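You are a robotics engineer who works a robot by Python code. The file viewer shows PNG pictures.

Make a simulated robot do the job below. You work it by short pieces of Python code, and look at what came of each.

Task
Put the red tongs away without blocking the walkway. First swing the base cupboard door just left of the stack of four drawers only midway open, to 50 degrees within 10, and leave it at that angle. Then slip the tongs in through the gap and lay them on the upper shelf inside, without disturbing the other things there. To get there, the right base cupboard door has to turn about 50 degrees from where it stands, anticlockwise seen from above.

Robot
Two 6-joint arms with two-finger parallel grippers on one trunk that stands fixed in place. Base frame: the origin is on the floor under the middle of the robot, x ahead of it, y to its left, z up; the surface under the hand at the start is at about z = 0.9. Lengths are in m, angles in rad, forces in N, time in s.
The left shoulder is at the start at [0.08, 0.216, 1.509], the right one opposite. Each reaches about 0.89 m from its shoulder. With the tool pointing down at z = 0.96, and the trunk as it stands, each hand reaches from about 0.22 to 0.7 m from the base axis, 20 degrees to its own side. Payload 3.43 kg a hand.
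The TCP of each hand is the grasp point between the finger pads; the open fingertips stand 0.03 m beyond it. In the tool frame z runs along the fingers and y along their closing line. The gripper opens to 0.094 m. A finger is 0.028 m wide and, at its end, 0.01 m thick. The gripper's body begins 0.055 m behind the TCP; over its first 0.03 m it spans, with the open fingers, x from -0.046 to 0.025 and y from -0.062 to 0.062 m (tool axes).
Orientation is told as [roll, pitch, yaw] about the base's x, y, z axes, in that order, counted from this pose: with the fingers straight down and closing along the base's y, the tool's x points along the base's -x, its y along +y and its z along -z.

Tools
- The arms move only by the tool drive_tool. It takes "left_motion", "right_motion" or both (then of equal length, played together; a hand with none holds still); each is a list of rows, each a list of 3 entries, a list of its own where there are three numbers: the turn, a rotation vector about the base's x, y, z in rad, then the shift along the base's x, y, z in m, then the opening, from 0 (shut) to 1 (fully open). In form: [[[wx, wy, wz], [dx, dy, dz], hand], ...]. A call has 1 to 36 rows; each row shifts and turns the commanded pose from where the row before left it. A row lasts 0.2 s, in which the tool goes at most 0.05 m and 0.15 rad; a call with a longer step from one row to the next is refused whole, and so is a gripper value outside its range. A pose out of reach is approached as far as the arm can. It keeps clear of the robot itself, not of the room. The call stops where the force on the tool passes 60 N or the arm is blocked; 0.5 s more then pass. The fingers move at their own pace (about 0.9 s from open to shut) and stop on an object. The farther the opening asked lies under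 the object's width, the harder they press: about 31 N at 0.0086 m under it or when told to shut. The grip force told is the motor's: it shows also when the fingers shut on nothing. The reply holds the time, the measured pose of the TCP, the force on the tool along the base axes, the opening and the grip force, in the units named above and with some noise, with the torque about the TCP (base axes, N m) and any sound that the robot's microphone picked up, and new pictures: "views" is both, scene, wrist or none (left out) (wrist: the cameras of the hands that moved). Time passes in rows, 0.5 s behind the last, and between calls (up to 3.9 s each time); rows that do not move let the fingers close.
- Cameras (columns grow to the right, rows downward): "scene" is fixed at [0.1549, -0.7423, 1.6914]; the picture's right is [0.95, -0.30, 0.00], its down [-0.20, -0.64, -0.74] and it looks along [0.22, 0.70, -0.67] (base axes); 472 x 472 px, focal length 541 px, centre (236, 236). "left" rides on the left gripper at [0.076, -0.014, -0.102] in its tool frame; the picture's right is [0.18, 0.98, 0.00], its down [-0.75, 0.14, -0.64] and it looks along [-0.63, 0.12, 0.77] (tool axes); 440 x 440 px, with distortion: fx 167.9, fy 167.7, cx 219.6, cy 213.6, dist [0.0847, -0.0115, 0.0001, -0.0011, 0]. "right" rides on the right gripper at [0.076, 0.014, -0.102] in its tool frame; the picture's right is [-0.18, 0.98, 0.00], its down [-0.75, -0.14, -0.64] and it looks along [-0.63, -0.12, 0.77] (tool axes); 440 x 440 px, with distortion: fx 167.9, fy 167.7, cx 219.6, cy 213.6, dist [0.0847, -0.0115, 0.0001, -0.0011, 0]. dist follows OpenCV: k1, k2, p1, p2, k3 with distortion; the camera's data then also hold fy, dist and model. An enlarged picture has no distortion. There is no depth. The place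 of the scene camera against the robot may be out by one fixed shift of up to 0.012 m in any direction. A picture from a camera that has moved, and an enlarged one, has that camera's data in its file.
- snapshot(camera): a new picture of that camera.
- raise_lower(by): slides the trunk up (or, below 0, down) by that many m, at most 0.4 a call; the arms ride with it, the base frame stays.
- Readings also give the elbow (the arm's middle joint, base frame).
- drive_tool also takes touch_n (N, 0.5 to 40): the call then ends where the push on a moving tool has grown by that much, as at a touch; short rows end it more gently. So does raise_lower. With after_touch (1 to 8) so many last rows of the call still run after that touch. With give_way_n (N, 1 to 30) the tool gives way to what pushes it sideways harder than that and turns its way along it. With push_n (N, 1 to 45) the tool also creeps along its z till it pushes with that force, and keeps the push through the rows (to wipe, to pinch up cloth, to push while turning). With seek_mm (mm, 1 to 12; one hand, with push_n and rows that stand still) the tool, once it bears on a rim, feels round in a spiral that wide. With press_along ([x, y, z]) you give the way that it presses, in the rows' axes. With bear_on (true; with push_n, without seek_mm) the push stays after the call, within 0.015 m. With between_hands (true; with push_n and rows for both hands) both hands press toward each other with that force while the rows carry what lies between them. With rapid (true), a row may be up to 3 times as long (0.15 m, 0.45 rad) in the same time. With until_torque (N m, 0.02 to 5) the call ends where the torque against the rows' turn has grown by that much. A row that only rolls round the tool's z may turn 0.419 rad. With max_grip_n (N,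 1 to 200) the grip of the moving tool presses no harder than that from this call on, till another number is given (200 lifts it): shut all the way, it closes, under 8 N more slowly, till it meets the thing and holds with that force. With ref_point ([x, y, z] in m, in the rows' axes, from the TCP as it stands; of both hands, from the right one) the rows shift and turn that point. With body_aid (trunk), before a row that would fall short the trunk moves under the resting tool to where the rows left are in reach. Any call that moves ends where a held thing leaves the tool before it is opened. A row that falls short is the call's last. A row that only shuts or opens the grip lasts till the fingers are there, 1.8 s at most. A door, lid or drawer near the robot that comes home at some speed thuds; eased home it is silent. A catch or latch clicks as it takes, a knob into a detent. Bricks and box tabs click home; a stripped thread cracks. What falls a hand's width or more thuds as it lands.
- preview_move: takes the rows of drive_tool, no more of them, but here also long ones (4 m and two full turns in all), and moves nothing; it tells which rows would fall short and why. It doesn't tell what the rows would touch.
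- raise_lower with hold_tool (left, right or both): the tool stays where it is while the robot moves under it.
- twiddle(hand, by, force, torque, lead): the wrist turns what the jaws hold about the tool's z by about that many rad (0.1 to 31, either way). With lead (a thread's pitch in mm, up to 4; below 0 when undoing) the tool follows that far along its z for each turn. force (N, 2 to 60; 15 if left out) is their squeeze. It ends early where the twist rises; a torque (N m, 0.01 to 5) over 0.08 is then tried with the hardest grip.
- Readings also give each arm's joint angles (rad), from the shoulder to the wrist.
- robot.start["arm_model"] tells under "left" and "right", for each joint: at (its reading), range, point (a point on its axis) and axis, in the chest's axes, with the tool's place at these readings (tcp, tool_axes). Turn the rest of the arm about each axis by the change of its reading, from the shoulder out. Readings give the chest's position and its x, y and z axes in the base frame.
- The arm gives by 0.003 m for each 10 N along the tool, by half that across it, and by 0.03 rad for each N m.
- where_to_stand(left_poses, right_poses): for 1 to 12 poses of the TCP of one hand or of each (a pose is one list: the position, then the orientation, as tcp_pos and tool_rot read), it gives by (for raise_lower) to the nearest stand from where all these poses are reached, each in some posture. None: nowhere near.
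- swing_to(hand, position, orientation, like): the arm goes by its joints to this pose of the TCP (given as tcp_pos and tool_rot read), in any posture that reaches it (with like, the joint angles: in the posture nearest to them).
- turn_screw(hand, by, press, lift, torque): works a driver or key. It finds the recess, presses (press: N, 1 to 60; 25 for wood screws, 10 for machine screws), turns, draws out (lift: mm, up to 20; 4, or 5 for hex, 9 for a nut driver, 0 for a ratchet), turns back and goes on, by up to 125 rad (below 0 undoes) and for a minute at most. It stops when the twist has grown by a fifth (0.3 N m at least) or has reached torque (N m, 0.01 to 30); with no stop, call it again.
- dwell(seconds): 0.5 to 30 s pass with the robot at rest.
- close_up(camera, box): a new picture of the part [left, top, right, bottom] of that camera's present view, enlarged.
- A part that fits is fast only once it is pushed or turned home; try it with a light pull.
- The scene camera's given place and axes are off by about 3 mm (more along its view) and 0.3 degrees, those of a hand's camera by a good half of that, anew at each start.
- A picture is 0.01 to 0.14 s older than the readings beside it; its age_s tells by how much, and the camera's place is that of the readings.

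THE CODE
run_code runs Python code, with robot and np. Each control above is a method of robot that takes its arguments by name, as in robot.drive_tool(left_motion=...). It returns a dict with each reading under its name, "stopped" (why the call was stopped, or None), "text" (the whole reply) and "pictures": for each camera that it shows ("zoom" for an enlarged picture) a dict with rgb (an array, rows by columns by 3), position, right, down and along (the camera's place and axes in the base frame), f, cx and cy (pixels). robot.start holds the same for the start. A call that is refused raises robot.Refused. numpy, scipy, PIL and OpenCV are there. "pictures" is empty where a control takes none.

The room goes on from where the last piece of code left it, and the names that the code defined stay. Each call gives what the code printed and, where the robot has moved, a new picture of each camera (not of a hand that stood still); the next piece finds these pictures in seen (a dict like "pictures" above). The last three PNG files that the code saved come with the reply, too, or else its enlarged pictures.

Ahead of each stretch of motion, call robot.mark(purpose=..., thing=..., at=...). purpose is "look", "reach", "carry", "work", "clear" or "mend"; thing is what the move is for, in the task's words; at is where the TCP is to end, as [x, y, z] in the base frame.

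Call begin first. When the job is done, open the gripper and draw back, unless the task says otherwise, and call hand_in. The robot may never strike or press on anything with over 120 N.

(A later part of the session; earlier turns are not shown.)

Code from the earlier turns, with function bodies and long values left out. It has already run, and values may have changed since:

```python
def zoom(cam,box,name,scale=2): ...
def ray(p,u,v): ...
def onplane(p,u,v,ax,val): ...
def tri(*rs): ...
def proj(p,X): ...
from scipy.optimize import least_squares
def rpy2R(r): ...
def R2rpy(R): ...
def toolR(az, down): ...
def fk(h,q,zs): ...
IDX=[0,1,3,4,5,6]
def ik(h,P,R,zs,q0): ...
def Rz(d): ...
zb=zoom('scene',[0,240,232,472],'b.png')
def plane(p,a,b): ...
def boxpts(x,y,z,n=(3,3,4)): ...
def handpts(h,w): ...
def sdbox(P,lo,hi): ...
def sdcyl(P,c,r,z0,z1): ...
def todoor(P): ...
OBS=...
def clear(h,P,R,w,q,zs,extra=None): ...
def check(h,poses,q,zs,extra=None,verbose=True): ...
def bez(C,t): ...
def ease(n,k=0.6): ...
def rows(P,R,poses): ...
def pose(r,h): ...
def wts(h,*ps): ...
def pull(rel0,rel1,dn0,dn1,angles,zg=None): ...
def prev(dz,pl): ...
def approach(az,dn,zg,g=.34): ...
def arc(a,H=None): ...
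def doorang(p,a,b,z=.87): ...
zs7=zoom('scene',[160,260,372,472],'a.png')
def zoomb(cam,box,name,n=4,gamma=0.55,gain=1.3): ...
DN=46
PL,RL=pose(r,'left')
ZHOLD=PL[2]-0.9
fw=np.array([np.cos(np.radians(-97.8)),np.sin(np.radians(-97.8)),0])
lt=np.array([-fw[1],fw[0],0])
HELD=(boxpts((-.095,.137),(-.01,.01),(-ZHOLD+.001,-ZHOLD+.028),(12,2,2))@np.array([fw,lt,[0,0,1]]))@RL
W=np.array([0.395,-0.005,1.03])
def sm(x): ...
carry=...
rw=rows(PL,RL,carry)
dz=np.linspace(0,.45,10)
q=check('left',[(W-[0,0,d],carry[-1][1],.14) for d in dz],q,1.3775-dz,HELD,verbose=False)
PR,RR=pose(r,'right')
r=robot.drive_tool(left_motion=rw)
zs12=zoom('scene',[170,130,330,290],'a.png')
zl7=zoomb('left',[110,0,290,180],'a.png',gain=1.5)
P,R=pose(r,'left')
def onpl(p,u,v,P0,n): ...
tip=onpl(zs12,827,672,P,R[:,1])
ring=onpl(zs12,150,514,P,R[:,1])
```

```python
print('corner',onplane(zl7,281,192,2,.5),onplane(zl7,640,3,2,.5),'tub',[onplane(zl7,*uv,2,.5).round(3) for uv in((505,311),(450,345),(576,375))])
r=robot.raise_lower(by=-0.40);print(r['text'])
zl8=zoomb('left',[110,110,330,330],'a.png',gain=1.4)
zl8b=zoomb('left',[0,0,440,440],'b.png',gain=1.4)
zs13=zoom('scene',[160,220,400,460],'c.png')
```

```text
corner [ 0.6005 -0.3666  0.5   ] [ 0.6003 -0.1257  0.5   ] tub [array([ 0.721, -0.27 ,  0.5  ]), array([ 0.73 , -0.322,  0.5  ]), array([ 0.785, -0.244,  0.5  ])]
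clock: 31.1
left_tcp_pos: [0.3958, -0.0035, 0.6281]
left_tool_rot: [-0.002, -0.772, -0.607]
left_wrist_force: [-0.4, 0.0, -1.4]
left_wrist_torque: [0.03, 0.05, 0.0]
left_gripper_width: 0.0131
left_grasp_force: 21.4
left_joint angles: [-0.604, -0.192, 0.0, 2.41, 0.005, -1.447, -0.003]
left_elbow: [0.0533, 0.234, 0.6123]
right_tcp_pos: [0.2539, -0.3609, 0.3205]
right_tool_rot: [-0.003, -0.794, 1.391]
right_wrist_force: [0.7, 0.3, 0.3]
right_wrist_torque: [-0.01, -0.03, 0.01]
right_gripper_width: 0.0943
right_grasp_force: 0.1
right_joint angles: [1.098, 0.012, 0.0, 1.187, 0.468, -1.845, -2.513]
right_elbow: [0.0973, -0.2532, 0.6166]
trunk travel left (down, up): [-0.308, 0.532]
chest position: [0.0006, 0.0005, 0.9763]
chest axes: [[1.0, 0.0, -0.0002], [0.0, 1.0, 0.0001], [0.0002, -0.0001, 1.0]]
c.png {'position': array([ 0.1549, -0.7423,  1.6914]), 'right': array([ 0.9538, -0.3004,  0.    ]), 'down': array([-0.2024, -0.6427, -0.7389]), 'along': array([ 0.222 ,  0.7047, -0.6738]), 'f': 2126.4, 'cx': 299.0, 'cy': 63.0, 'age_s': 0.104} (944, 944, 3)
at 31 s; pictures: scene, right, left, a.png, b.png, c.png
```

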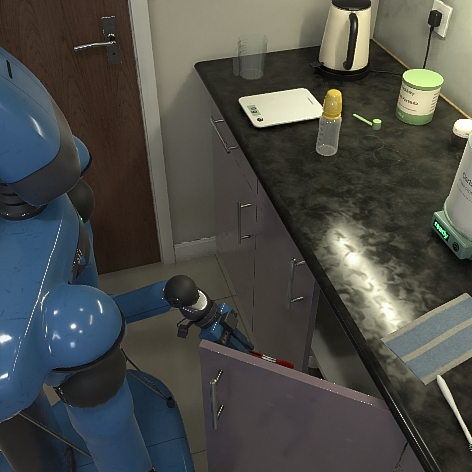

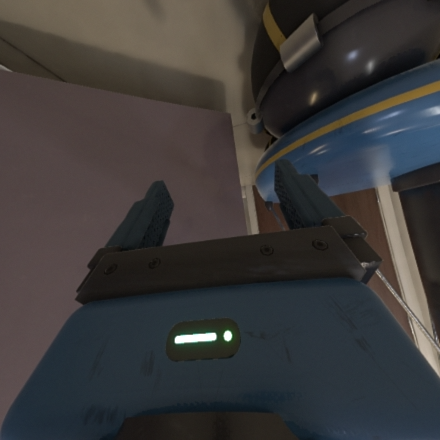

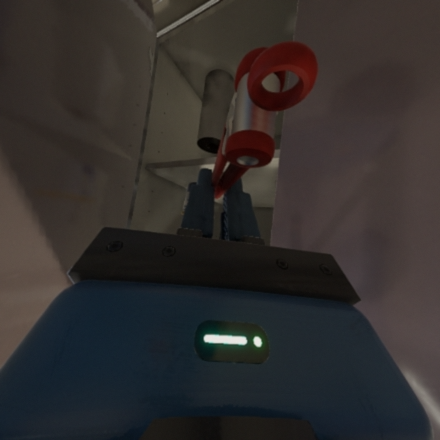

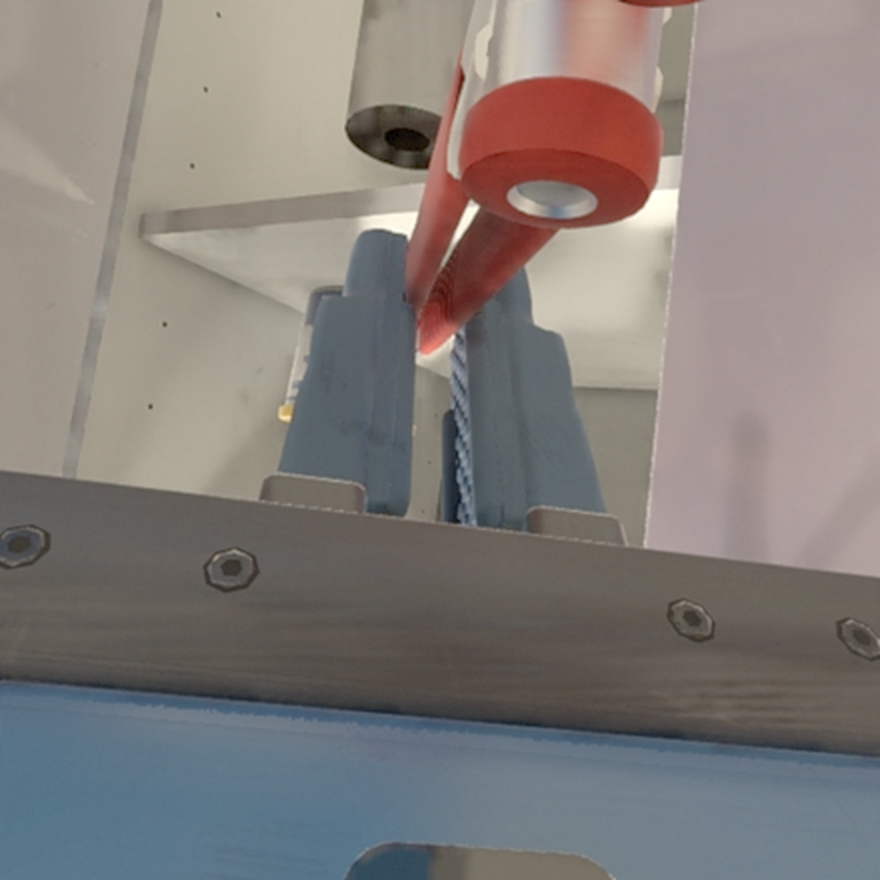

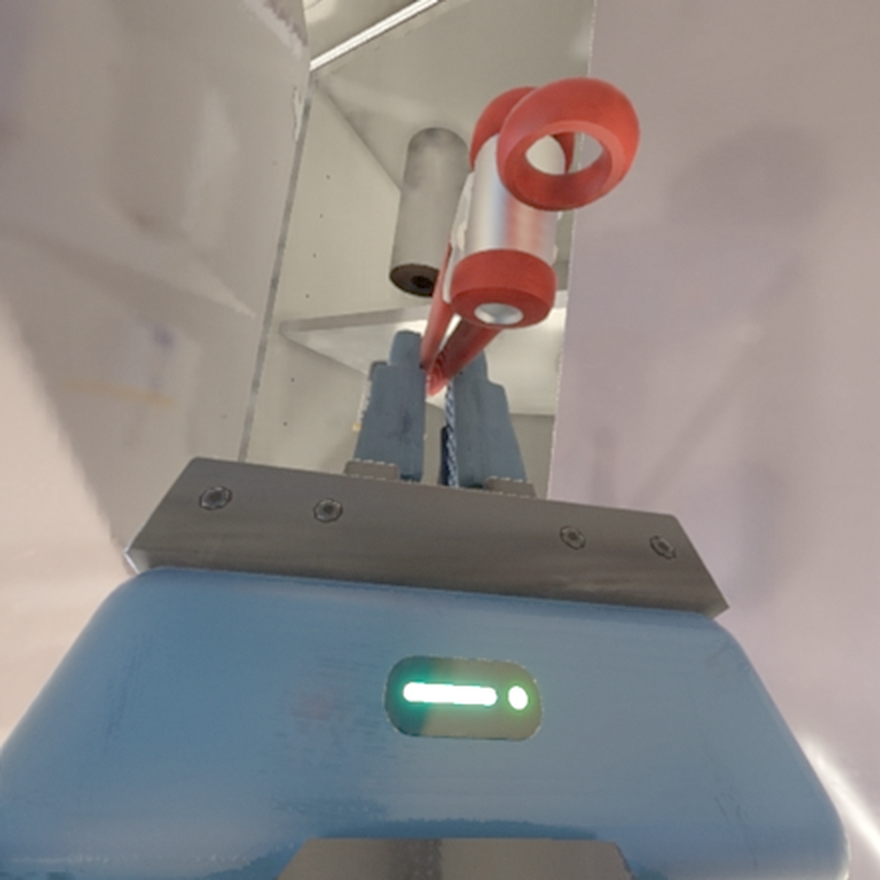

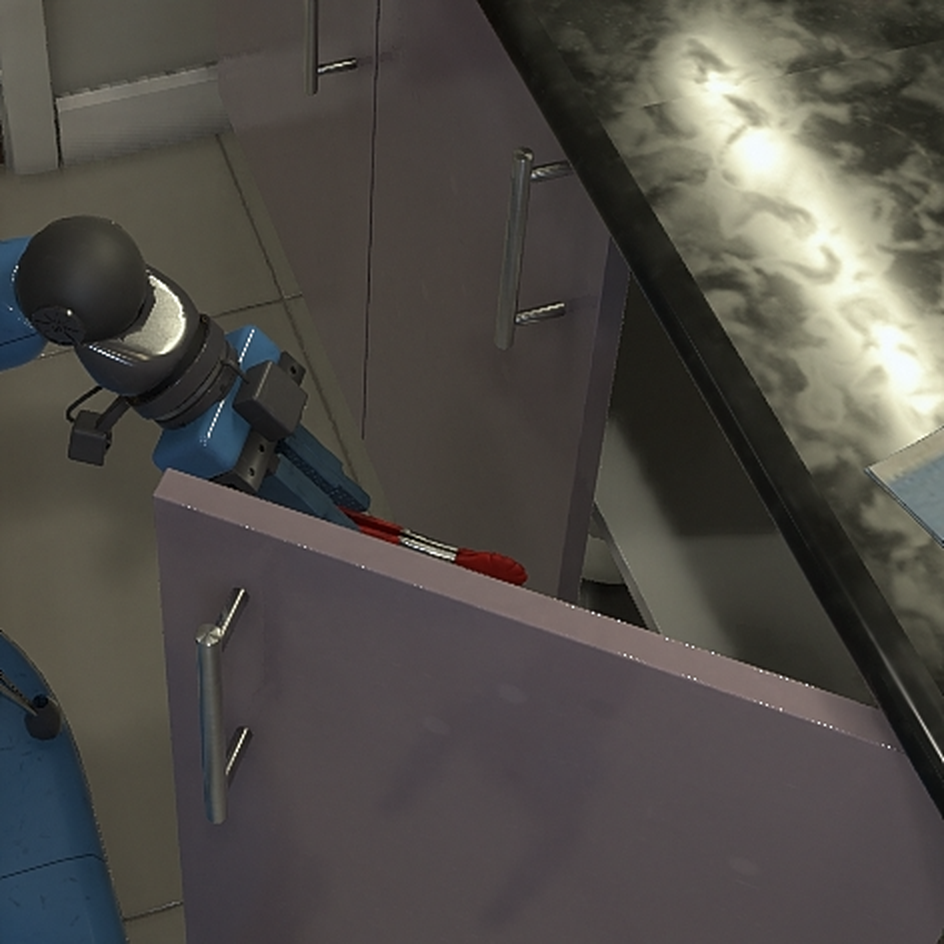

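```python
c=tri(ray(zl7,280,193),ray(zl8,140,235));print('corner',c)
n1,c1=plane(zl7,(281,192),(640,3));n2,c2=plane(zl8,(141,235),(678,189));n3,c3=plane(zs7,(673,390),(746,537))
for y in(-.35,-.2,-.1): print(np.linalg.solve(np.array([n1,n2,[0,1,0]]),[c1,c2,y]),np.linalg.solve(np.array([n3,n2,[0,1,0]]),[c3,c2,y]))
ZS=.5
print('back',onplane(zl8,600,388,2,ZS),'side',onplane(zl7,430,415,2,ZS))
# tub: fit a cylinder to the bottom arc and the lid outline
bot=[(450,345),(470,320),(505,311),(540,322),(565,345),(576,375)];lid=[(420,480),(440,522),(480,546),(520,549),(555,533),(571,500)]
def f(x):
    return [np.linalg.norm(onplane(zl7,*uv,2,ZS)[:2]-x[:2])-x[2] for uv in bot]+[np.linalg.norm(onplane(zl7,*uv,2,x[3])[:2]-x[:2])-x[2]-.001 for uv in lid]
s=least_squares(f,[.76,-.3,.05,.62]);print('tub',s.x,s.fun);TUB=s.x
OBS['tub']=lambda P:sdcyl(P,TUB[:2],TUB[2]+.002,.5,TUB[3])
OPEN=np.array([[u,k*(.01+.022*(u+.075)/.21),-ZHOLD+.015] for u in np.linspace(-.095,.137,10) for k in(-1,1)])@np.array([fw,lt,[0,0,1]])@RL
for zs in (.976,.93):
  for P_,az in (([.72,-.155,.537],-10),([.735,-.15,.537],-8),([.73,-.14,.537],0),([.745,-.135,.537],0),([.73,-.125,.537],10)):
    R_=toolR(az,DN);q,e=ik('left',np.array(P_),R_,zs,[-.6,.5,0,1,0,-1,0]);c=clear('left',np.array(P_),R_,.06,q,zs,OPEN)
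    print(zs,P_,az,q[IDX].round(2),round(e,4),{k:(round(c[k][0],3),c[k][1]) for k in('ldoor','lhandle','door','tub','counter')},'rear x',(np.array(P_)+OPEN@R_.T)[:,0].min().round(3))
```

```text
corner (array([ 0.6041, -0.372 ,  0.4942]), [0.00012986688830373528, 0.00012986688830386785])
[ 0.6036 -0.35    0.4946] [ 0.6059 -0.35    0.4935]
[ 0.6035 -0.2     0.4946] [ 0.6071 -0.2     0.4928]
[ 0.6034 -0.1     0.4946] [ 0.6079 -0.1     0.4924]
back [ 1.0958 -0.1609  0.5   ] side [ 0.7794 -0.3737  0.5   ]
tub [ 0.7723 -0.2926  0.0543  0.6012] [-0.0027  0.0002  0.0019  0.0008 -0.0013 -0.0039  0.0012 -0.0006  0.0011  0.0003 -0.0006  0.0036]
0.976 [0.72, -0.155, 0.537] -10 [-0.61  0.86  0.56 -0.44 -0.75  0.65] 0.0 {'ldoor': (0.053, 'fore'), 'lhandle': (0.06, 'fore'), 'door': (0.116, 'upper'), 'tub': (0.041, 'finger'), 'counter': (0.103, 'fore')} rear x 0.625
0.976 [0.735, -0.15, 0.537] -8 [-0.59  1.03  0.22 -0.56 -0.61  0.81] 0.0004 {'ldoor': (0.045, 'fore'), 'lhandle': (0.054, 'fore'), 'door': (0.112, 'upper'), 'tub': (0.043, 'finger'), 'counter': (0.074, 'fore')} rear x 0.64
0.976 [0.73, -0.14, 0.537] 0 [-0.61  1.03  0.22 -0.67 -0.69  1.02] 0.0006 {'ldoor': (0.055, 'fore'), 'lhandle': (0.062, 'fore'), 'door': (0.106, 'upper'), 'tub': (0.055, 'finger'), 'counter': (0.077, 'fore')} rear x 0.635
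0.976 [0.745, -0.135, 0.537] 0 [-0.59  1.03  0.22 -0.65 -0.66  0.98] 0.0081 {'ldoor': (0.043, 'fore'), 'lhandle': (0.051, 'fore'), 'door': (0.114, 'upper'), 'tub': (0.054, 'body'), 'counter': (0.072, 'fore')} rear x 0.65
0.976 [0.73, -0.125, 0.537] 10 [-0.62  1.03  0.22 -0.75 -0.79  1.2 ] 0.0061 {'ldoor': (0.059, 'fore'), 'lhandle': (0.066, 'fore'), 'door': (0.104, 'upper'), 'tub': (0.063, 'body'), 'counter': (0.076, 'fore')} rear x 0.635
0.93 [0.72, -0.155, 0.537] -10 [-0.61  0.81  0.8  -0.37 -0.93  0.55] 0.0 {'ldoor': (0.052, 'fore'), 'lhandle': (0.06, 'fore'), 'door': (0.118, 'fore'), 'tub': (0.041, 'finger'), 'counter': (0.119, 'fore')} rear x 0.625
0.93 [0.735, -0.15, 0.537] -8 [-0.59  0.88  0.68 -0.41 -0.88  0.6 ] 0.0 {'ldoor': (0.046, 'fore'), 'lhandle': (0.053, 'fore'), 'door': (0.119, 'upper'), 'tub': (0.043, 'finger'), 'counter': (0.113, 'fore')} rear x 0.64
0.93 [0.73, -0.14, 0.537] 0 [-0.61  0.88  0.67 -0.51 -0.95  0.78] 0.0 {'ldoor': (0.056, 'fore'), 'lhandle': (0.062, 'fore'), 'door': (0.114, 'upper'), 'tub': (0.055, 'finger'), 'counter': (0.114, 'fore')} rear x 0.635
0.93 [0.745, -0.135, 0.537] 0 [-0.59  0.95  0.54 -0.53 -0.88  0.8 ] 0.0 {'ldoor': (0.045, 'fore'), 'lhandle': (0.053, 'fore'), 'door': (0.116, 'upper'), 'tub': (0.054, 'body'), 'counter': (0.103, 'fore')} rear x 0.65
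0.93 [0.73, -0.125, 0.537] 10 [-0.62  0.93  0.57 -0.63 -1.01  1.  ] 0.0 {'ldoor': (0.061, 'fore'), 'lhandle': (0.068, 'fore'), 'door': (0.107, 'upper'), 'tub': (0.063, 'body'), 'counter': (0.108, 'fore')} rear x 0.635
at 31 s; pictures: none, as the robot has not moved
```

```python
ZS=.4945
s=least_squares(f,[.76,-.3,.05,.62]);TUB=s.x;print(TUB)
OBS['shelf']=lambda P:sdbox(P,[.603,-.385,.476],[1.13,.385,ZS])
T=np.array([0.738,-0.138,ZS+ZHOLD]);AZT=-6
def insert(P):
    return [(bez([P,[0.50,-0.095,P[2]],[0.62,-0.128,P[2]],T+[0,0,.017]],t),toolR(-34.8+(AZT+34.8)*sm(t/.95),DN),0.) for t in ease(15,.8)]
P,R=pose(r,'left')
check('left',[(p,R_,.14) for p,R_,g in insert(P-[0,0,.056])],r['left_joint angles'],.9203,HELD)
r=robot.raise_lower(by=-0.056);print(r['stopped'],r['left_tcp_pos'],r['right_tcp_pos'],r['right_wrist_force'],r['chest position'])
assert not r['stopped']
P,R=pose(r,'left');ins=insert(P)
q=np.array(r['left_joint angles']);mins={}
for p,R_,g in ins:
    q,e=ik('left',p,R_,r['chest position'][2],q)
    for k,v in clear('left',p,R_,.014,q,r['chest position'][2],HELD).items(): mins[k]=min(mins.get(k,9),v[0])
rw=rows(P,R,ins);t=robot.preview_move(left_motion=rw)['text'];print(t)
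assert 'every row' in t and all(v>(.012 if k=='shelf' else .03) for k,v in mins.items()),mins
r=robot.drive_tool(left_motion=rw);print(r['text'])
zl9=zoomb('left',[0,0,440,440],'a.png',gain=1.4)
zs14=zoomb('scene',[190,240,410,460],'b.png',n=2,gamma=.75,gain=1.2)
```

```text
[ 0.7772 -0.2961  0.0549  0.5967]
0 [ 0.403 -0.01   0.572] [-0.61 -0.17  2.39 -0.   -1.45  0.  ] err 0.0000
1 [ 0.416 -0.021  0.572] [-0.62 -0.12  2.34 -0.01 -1.45  0.02] err 0.0000
2 [ 0.435 -0.035  0.572] [-0.63 -0.06  2.28 -0.03 -1.45  0.04] err 0.0000
3 [ 0.458 -0.05   0.572] [-0.64  0.02  2.2  -0.06 -1.45  0.07] err 0.0000
4 [ 0.485 -0.066  0.572] [-0.65  0.1   2.1  -0.1  -1.43  0.12] err 0.0000
5 [ 0.514 -0.081  0.571] [-0.66  0.18  1.98 -0.15 -1.41  0.18] err 0.0000
6 [ 0.546 -0.095  0.57 ] [-0.66  0.27  1.86 -0.2  -1.38  0.25] err 0.0000
7 [ 0.578 -0.107  0.568] [-0.66  0.36  1.72 -0.25 -1.35  0.32] err 0.0000
8 [ 0.61  -0.116  0.566] [-0.65  0.45  1.57 -0.3  -1.31  0.39] err 0.0000
9 [ 0.641 -0.124  0.563] [-0.64  0.53  1.42 -0.34 -1.26  0.46] err 0.0000
10 [ 0.669 -0.129  0.56 ] [-0.63  0.62  1.26 -0.36 -1.2   0.51] err 0.0000
11 [ 0.694 -0.133  0.556] [-0.61  0.69  1.11 -0.38 -1.13  0.54] err 0.0000
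12 [ 0.715 -0.136  0.553] [-0.6   0.76  0.97 -0.39 -1.07  0.56] err 0.0000
13 [ 0.73  -0.137  0.55 ] [-0.59  0.82  0.86 -0.39 -1.01  0.58] err 0.0000
14 [ 0.738 -0.138  0.548] [-0.58  0.86  0.78 -0.4  -0.97  0.59] err 0.0000
{'counter': (0.1013, 'fore', 10), 'ldoor': (0.04, 'fore', 14), 'lhandle': (0.0477, 'fore', 14), 'door': (0.0975, 'fore', 6), 'bar': (0.1516, 'fore', 6), 'bottle': (0.4215, 'fore', 14), 'scale': (0.4402, 'upper', 14), 'shelf': (0.0179, 'held', 14), 'side': (0.1864, 'body', 14), 'rail': (0.0894, 'fore', 12), 'tub': (0.0653, 'body', 14)}
None [0.3971, -0.0038, 0.5722] [0.2538, -0.3606, 0.2636] [-0.4, 0.3, -0.4] [-0.0006, -0.0001, 0.9191]
rows 15 max step 0.034 0.074
every row is in reach
clock: 35.8
left_tcp_pos: [0.7388, -0.1363, 0.5495]
left_tool_rot: [0.004, -0.761, -0.11]
left_wrist_force: [0.9, 0.0, -1.6]
left_wrist_torque: [0.02, 0.02, 0.0]
left_gripper_width: 0.0131
left_grasp_force: 21.2
left_joint angles: [-0.578, 0.86, 0.0, 0.784, -0.391, -0.976, 0.578]
left_elbow: [0.3304, 0.0511, 0.7135]
right_tcp_pos: [0.2536, -0.3619, 0.2638]
right_tool_rot: [-0.003, -0.794, 1.391]
right_wrist_force: [0.3, 0.8, -0.1]
right_wrist_torque: [0.01, 0.01, 0.0]
right_gripper_width: 0.0943
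right_grasp_force: 0.0
right_joint angles: [1.098, 0.014, 0.0, 1.185, 0.468, -1.843, -2.513]
right_elbow: [0.0986, -0.2546, 0.5564]
left joints allow a turn about the tool's z of: [3.491, -2.269]
trunk travel left (down, up): [-0.252, 0.588]
chest position: [-0.0003, -0.0002, 0.9191]
chest axes: [[1.0, 0.0, -0.0004], [0.0, 1.0, 0.0001], [0.0004, -0.0001, 1.0]]
at 36 s; pictures: scene, right, left, a.png, b.png
```

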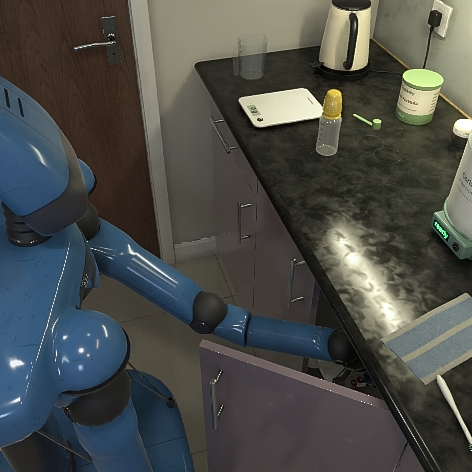

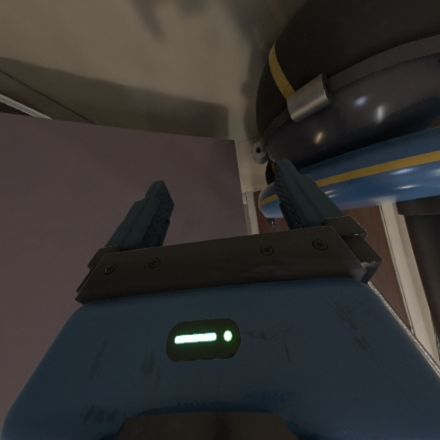

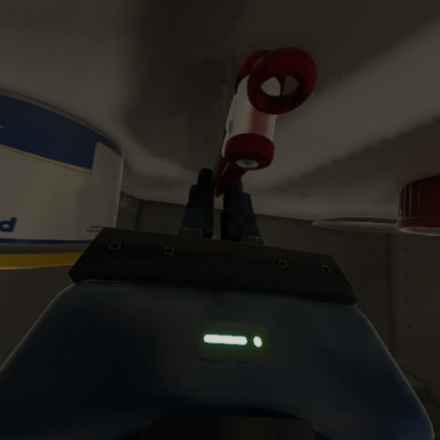

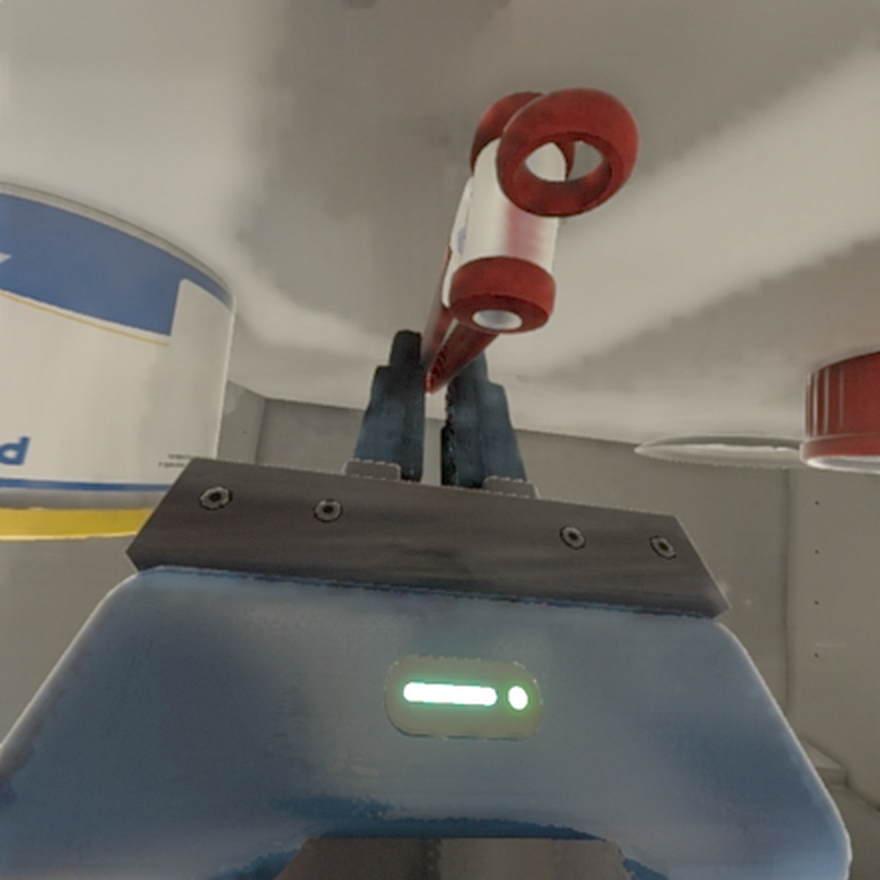

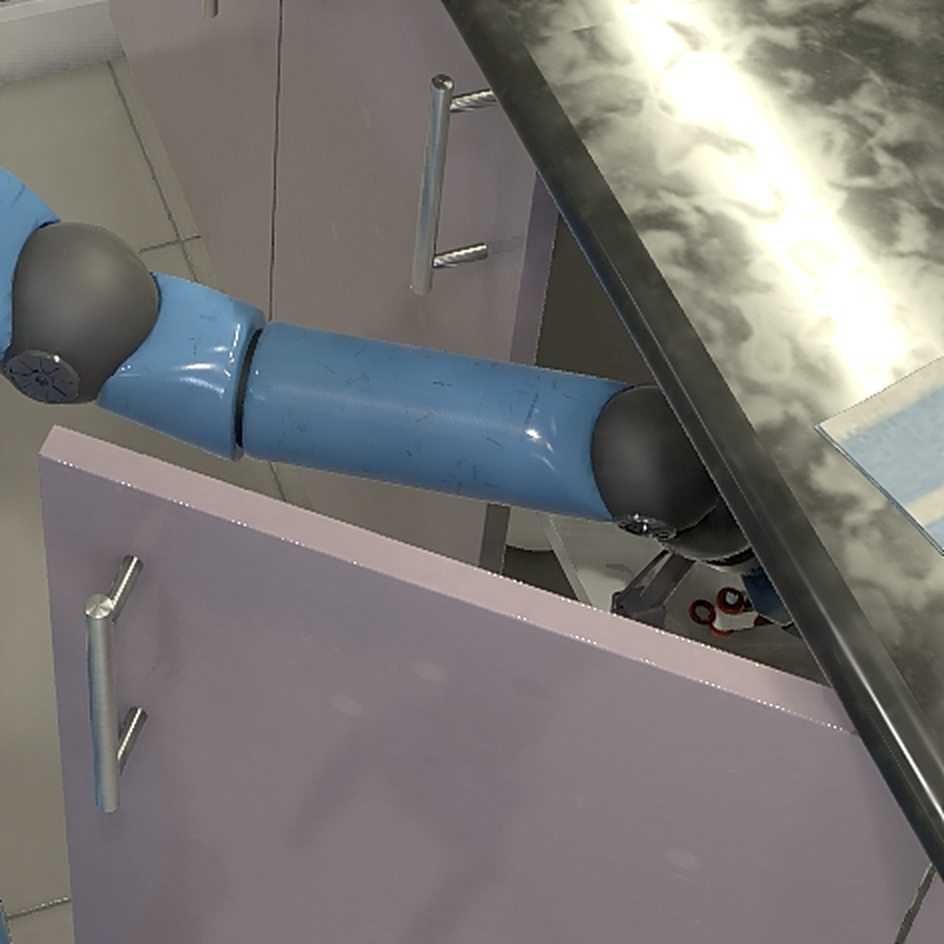

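```python
r=robot.drive_tool(left_motion=[[[0,0,0],[0,0,-d],0] for d in (.005,.005,.003,.002,.002,.002,.002,.002,.002)],touch_n=2.5);print(r['text'])
zl10=zoomb('left',[110,20,350,260],'a.png',gain=1.5)
```

```text
clock: 37.7
left_tcp_pos: [0.7387, -0.1376, 0.5321]
left_tool_rot: [0.005, -0.762, -0.111]
left_wrist_force: [-1.0, 0.9, -1.3]
left_wrist_torque: [-0.02, -0.04, 0.02]
left_gripper_width: 0.0132
left_grasp_force: 21.4
left_joint angles: [-0.579, 0.867, 0.0, 0.714, -0.41, -0.92, 0.611]
left_elbow: [0.332, 0.0538, 0.7124]
right_tcp_pos: [0.2536, -0.362, 0.2638]
right_tool_rot: [-0.003, -0.794, 1.391]
right_wrist_force: [0.5, -0.1, 0.7]
right_wrist_torque: [0.01, -0.01, -0.01]
right_gripper_width: 0.0943
right_grasp_force: 0.1
right_joint angles: [1.098, 0.014, 0.0, 1.185, 0.468, -1.843, -2.513]
right_elbow: [0.0986, -0.2546, 0.5564]
left joints allow a turn about the tool's z of: [3.491, -2.269]
trunk travel left (down, up): [-0.252, 0.588]
chest position: [-0.0003, -0.0002, 0.9191]
chest axes: [[1.0, 0.0, -0.0003], [0.0, 1.0, 0.0001], [0.0003, -0.0001, 1.0]]
stopped in row 7 (left hand): the force on the tool changed by as much as was asked; the commanded pose now lies on the row's line, as far along as the tool got
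at 38 s; pictures: scene, left, a.png
```

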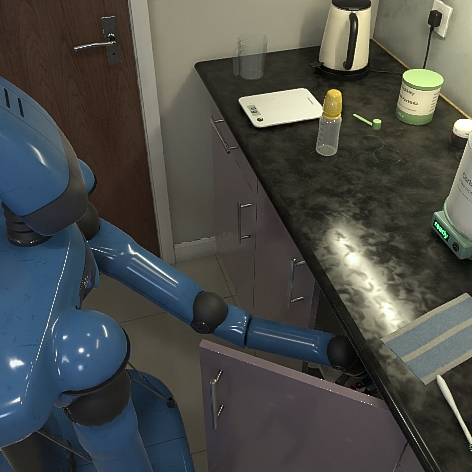

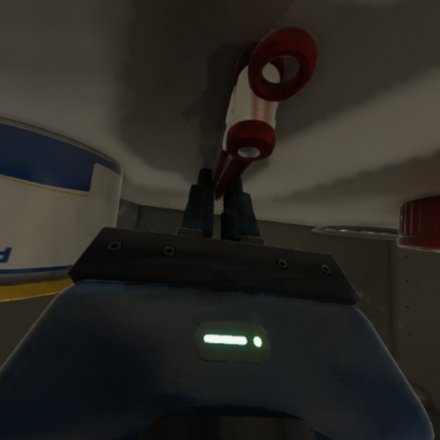

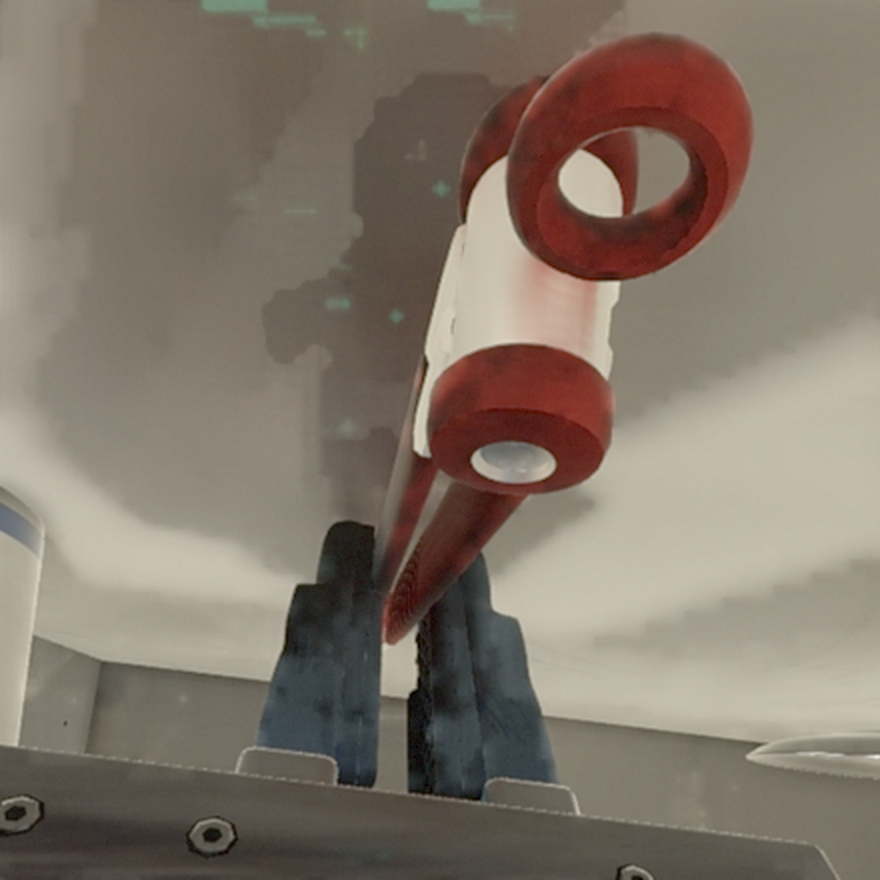

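```python
E=np.array([0.42,-0.025,0.67])
robot.mark(purpose='clear',thing='red tongs',at=E.tolist())
r=robot.drive_tool(left_motion=[[[0,0,0],[0,0,0],g] for g in (.2,.3,.42,.68)]);print(r['left_tcp_pos'],r['left_gripper_width'],r['left_wrist_force'],r['stopped']);print([l for l in r['text'].split('\n') if 'sound' in l or 'heard' in l])
P,R=pose(r,'left')
out=[(bez([P,P+[-.01,0,.09],[0.58,-0.135,.63],E],t),toolR(-6.3-16*sm((t-.25)/.75),DN),.68+.32*sm((t-.3)/.5)) for t in ease(15,.7)]
check('left',out,r['left_joint angles'],r['chest position'][2])
rw=rows(P,R,out);print(robot.preview_move(left_motion=rw)['text'])
```

```text
[0.7388, -0.1377, 0.5318] 0.0639 [0.3, -0.5, 0.4] None
[]
0 [ 0.738 -0.138  0.539] [-0.58  0.85  0.76 -0.4  -0.95  0.59] err 0.0000
1 [ 0.734 -0.138  0.55 ] [-0.58  0.84  0.83 -0.39 -0.99  0.57] err 0.0000
2 [ 0.728 -0.137  0.564] [-0.59  0.81  0.92 -0.38 -1.05  0.55] err 0.0000
3 [ 0.717 -0.136  0.577] [-0.6   0.78  1.03 -0.37 -1.13  0.53] err 0.0000
4 [ 0.7   -0.135  0.591] [-0.61  0.73  1.15 -0.36 -1.21  0.51] err 0.0000
5 [ 0.678 -0.131  0.603] [-0.62  0.68  1.3  -0.35 -1.29  0.47] err 0.0000
6 [ 0.651 -0.126  0.615] [-0.64  0.61  1.45 -0.33 -1.37  0.43] err 0.0000
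7 [ 0.619 -0.118  0.624] [-0.65  0.54  1.62 -0.31 -1.45  0.37] err 0.0000
8 [ 0.585 -0.108  0.633] [-0.67  0.46  1.78 -0.28 -1.52  0.32] err 0.0000
9 [ 0.55  -0.095  0.641] [-0.68  0.39  1.94 -0.26 -1.59  0.27] err 0.0000
10 [ 0.515 -0.08   0.649] [-0.69  0.32  2.09 -0.24 -1.66  0.24] err 0.0000
11 [ 0.483 -0.063  0.655] [-0.7   0.25  2.22 -0.23 -1.73  0.21] err 0.0000
12 [ 0.455 -0.048  0.662] [-0.71  0.2   2.33 -0.23 -1.78  0.19] err 0.0000
13 [ 0.434 -0.034  0.667] [-0.72  0.16  2.41 -0.24 -1.82  0.19] err 0.0000
14 [ 0.42  -0.025  0.67 ] [-0.73  0.13  2.47 -0.25 -1.85  0.18] err 0.0000
{'counter': (0.0504, 'fore', 6), 'ldoor': (0.0364, 'finger', 10), 'lhandle': (0.0472, 'fore', 0), 'door': (0.0843, 'fore', 11), 'bar': (0.1417, 'fore', 10), 'bottle': (0.4229, 'fore', 1), 'scale': (0.4404, 'upper', 0), 'shelf': (0.0136, 'finger', 0), 'side': (0.1869, 'body', 0), 'rail': (0.0539, 'fore', 5), 'tub': (0.0572, 'finger', 0)}
rows 15 max step 0.039 0.049
every row is in reach
at 39 s; pictures: scene, left
```

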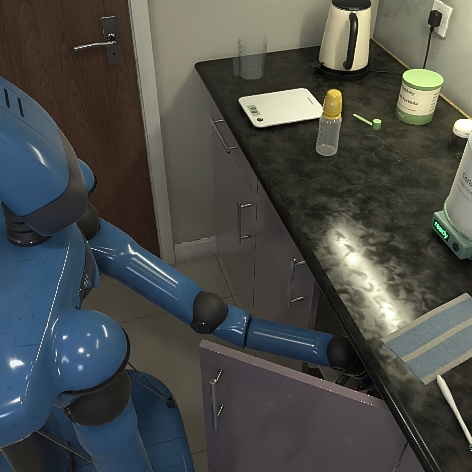

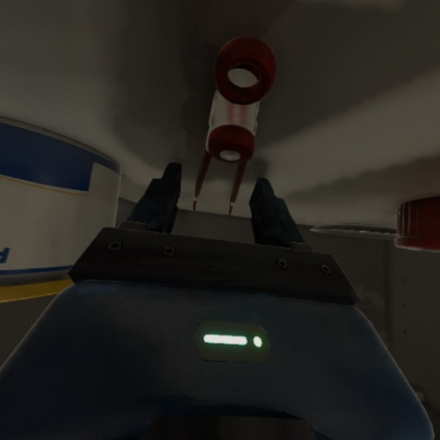

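```python
r=robot.drive_tool(left_motion=rw);print(r['text'])
zl11=zoomb('left',[130,110,310,290],'a.png',gain=1.4)
zs15=zoomb('scene',[190,240,410,460],'b.png',n=2,gamma=.75,gain=1.2)
```

```text
clock: 42.9
left_tcp_pos: [0.4183, -0.0257, 0.6704]
left_tool_rot: [0.001, -0.761, -0.396]
left_wrist_force: [0.0, 0.7, -0.2]
left_wrist_torque: [-0.02, -0.01, -0.01]
left_gripper_width: 0.0917
left_grasp_force: 0.1
left_joint angles: [-0.731, 0.129, 0.0, 2.47, -0.239, -1.859, 0.178]
left_elbow: [0.1444, 0.1615, 0.5672]
right_tcp_pos: [0.2536, -0.362, 0.2638]
right_tool_rot: [-0.003, -0.794, 1.391]
right_wrist_force: [1.1, 0.4, 0.0]
right_wrist_torque: [-0.01, 0.01, 0.0]
right_gripper_width: 0.0943
right_grasp_force: 0.0
right_joint angles: [1.098, 0.014, 0.0, 1.185, 0.468, -1.843, -2.513]
right_elbow: [0.0986, -0.2546, 0.5564]
left joints allow a turn about the tool's z of: [3.142, -2.793]
trunk travel left (down, up): [-0.252, 0.588]
chest position: [-0.0004, -0.0002, 0.9191]
chest axes: [[1.0, 0.0, -0.0002], [0.0, 1.0, 0.0001], [0.0002, -0.0001, 1.0]]
at 43 s; pictures: scene, left, a.png, b.png
```

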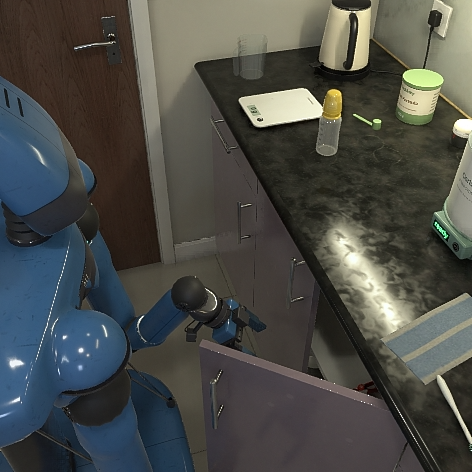

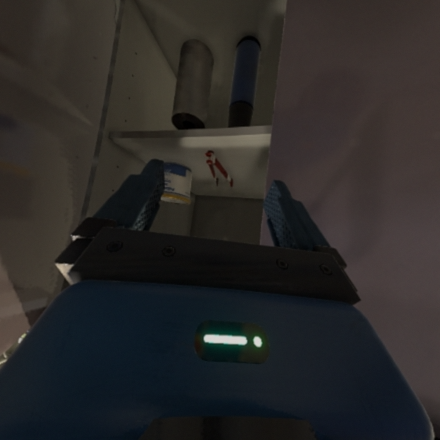

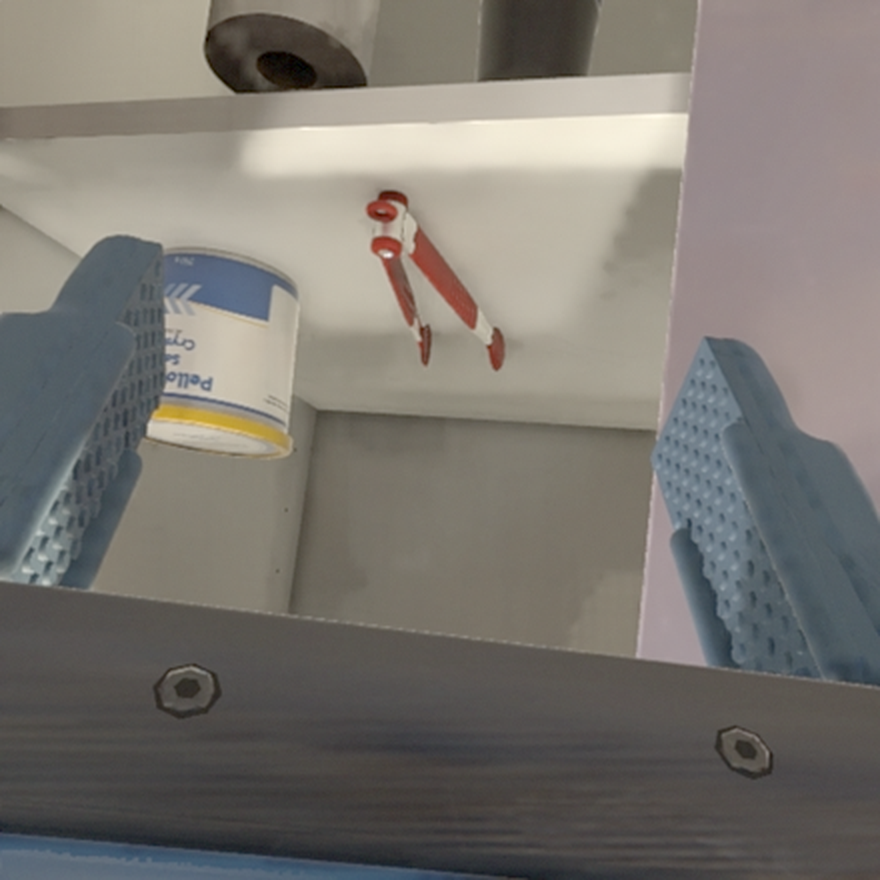

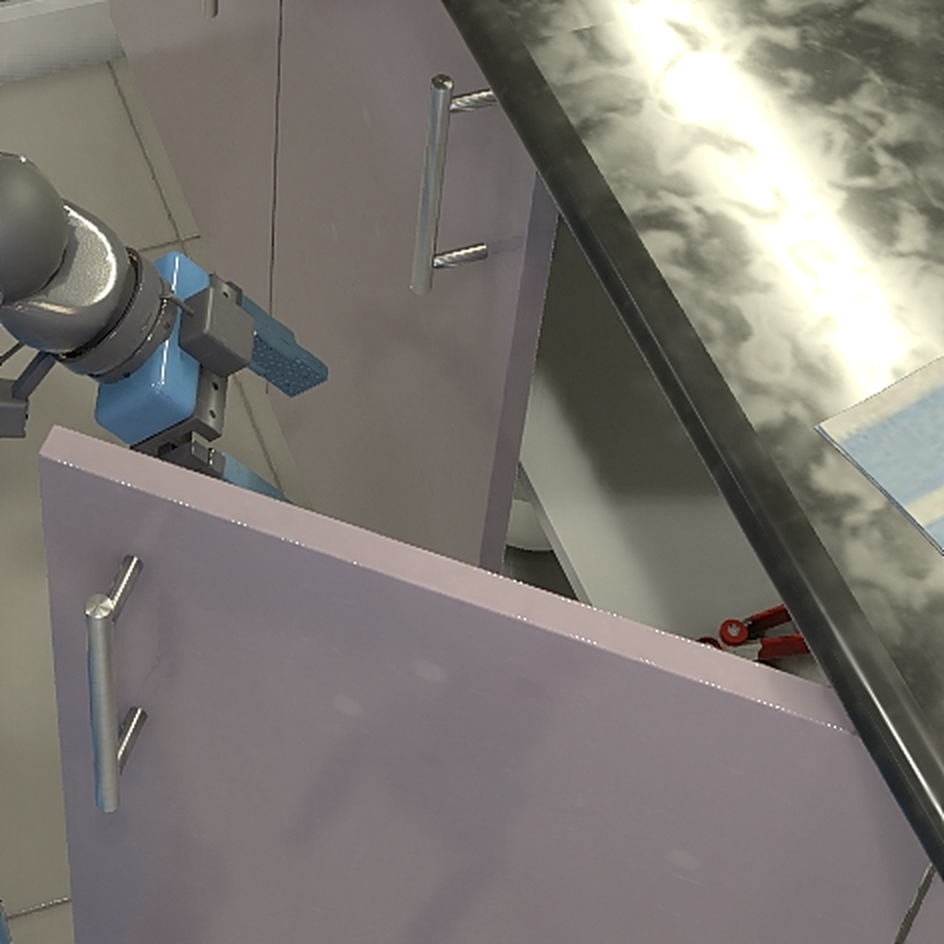

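```python
print('door',doorang(zs15,(39,455),(848,731)))
print('pivot',tri(ray(zl11,386,253),ray(zs15,734,632)),'ring',onplane(zl11,380,203,2,ZS+.015),'tips',onplane(zl11,426,364,2,ZS+.025),onplane(zl11,497,368,2,ZS+.025))
print('tub rim distance from earlier centre',[round(np.linalg.norm(onplane(zl11,*uv,2,ZS)[:2]-TUB[:2]),3) for uv in((170,248),(230,252),(280,272))],'radius',TUB[2])
```

```text
door (np.float64(50.4), array([ 0.2702, -0.1499,  0.87  ]), array([ 0.5369, -0.3702,  0.87  ]))
pivot (array([ 0.6672, -0.1378,  0.5234]), [0.0005024820773110156, 0.0005024820773110001]) ring [ 0.6445 -0.1348  0.5095] tips [ 0.8645 -0.1728  0.5195] [ 0.8658 -0.1201  0.5195]
tub rim distance from earlier centre [np.float64(0.05), np.float64(0.054), np.float64(0.053)] radius 0.05487095157610414
at 43 s; pictures: none, as the robot has not moved
```

Request:
hand_in()

```text
Handed in.
```

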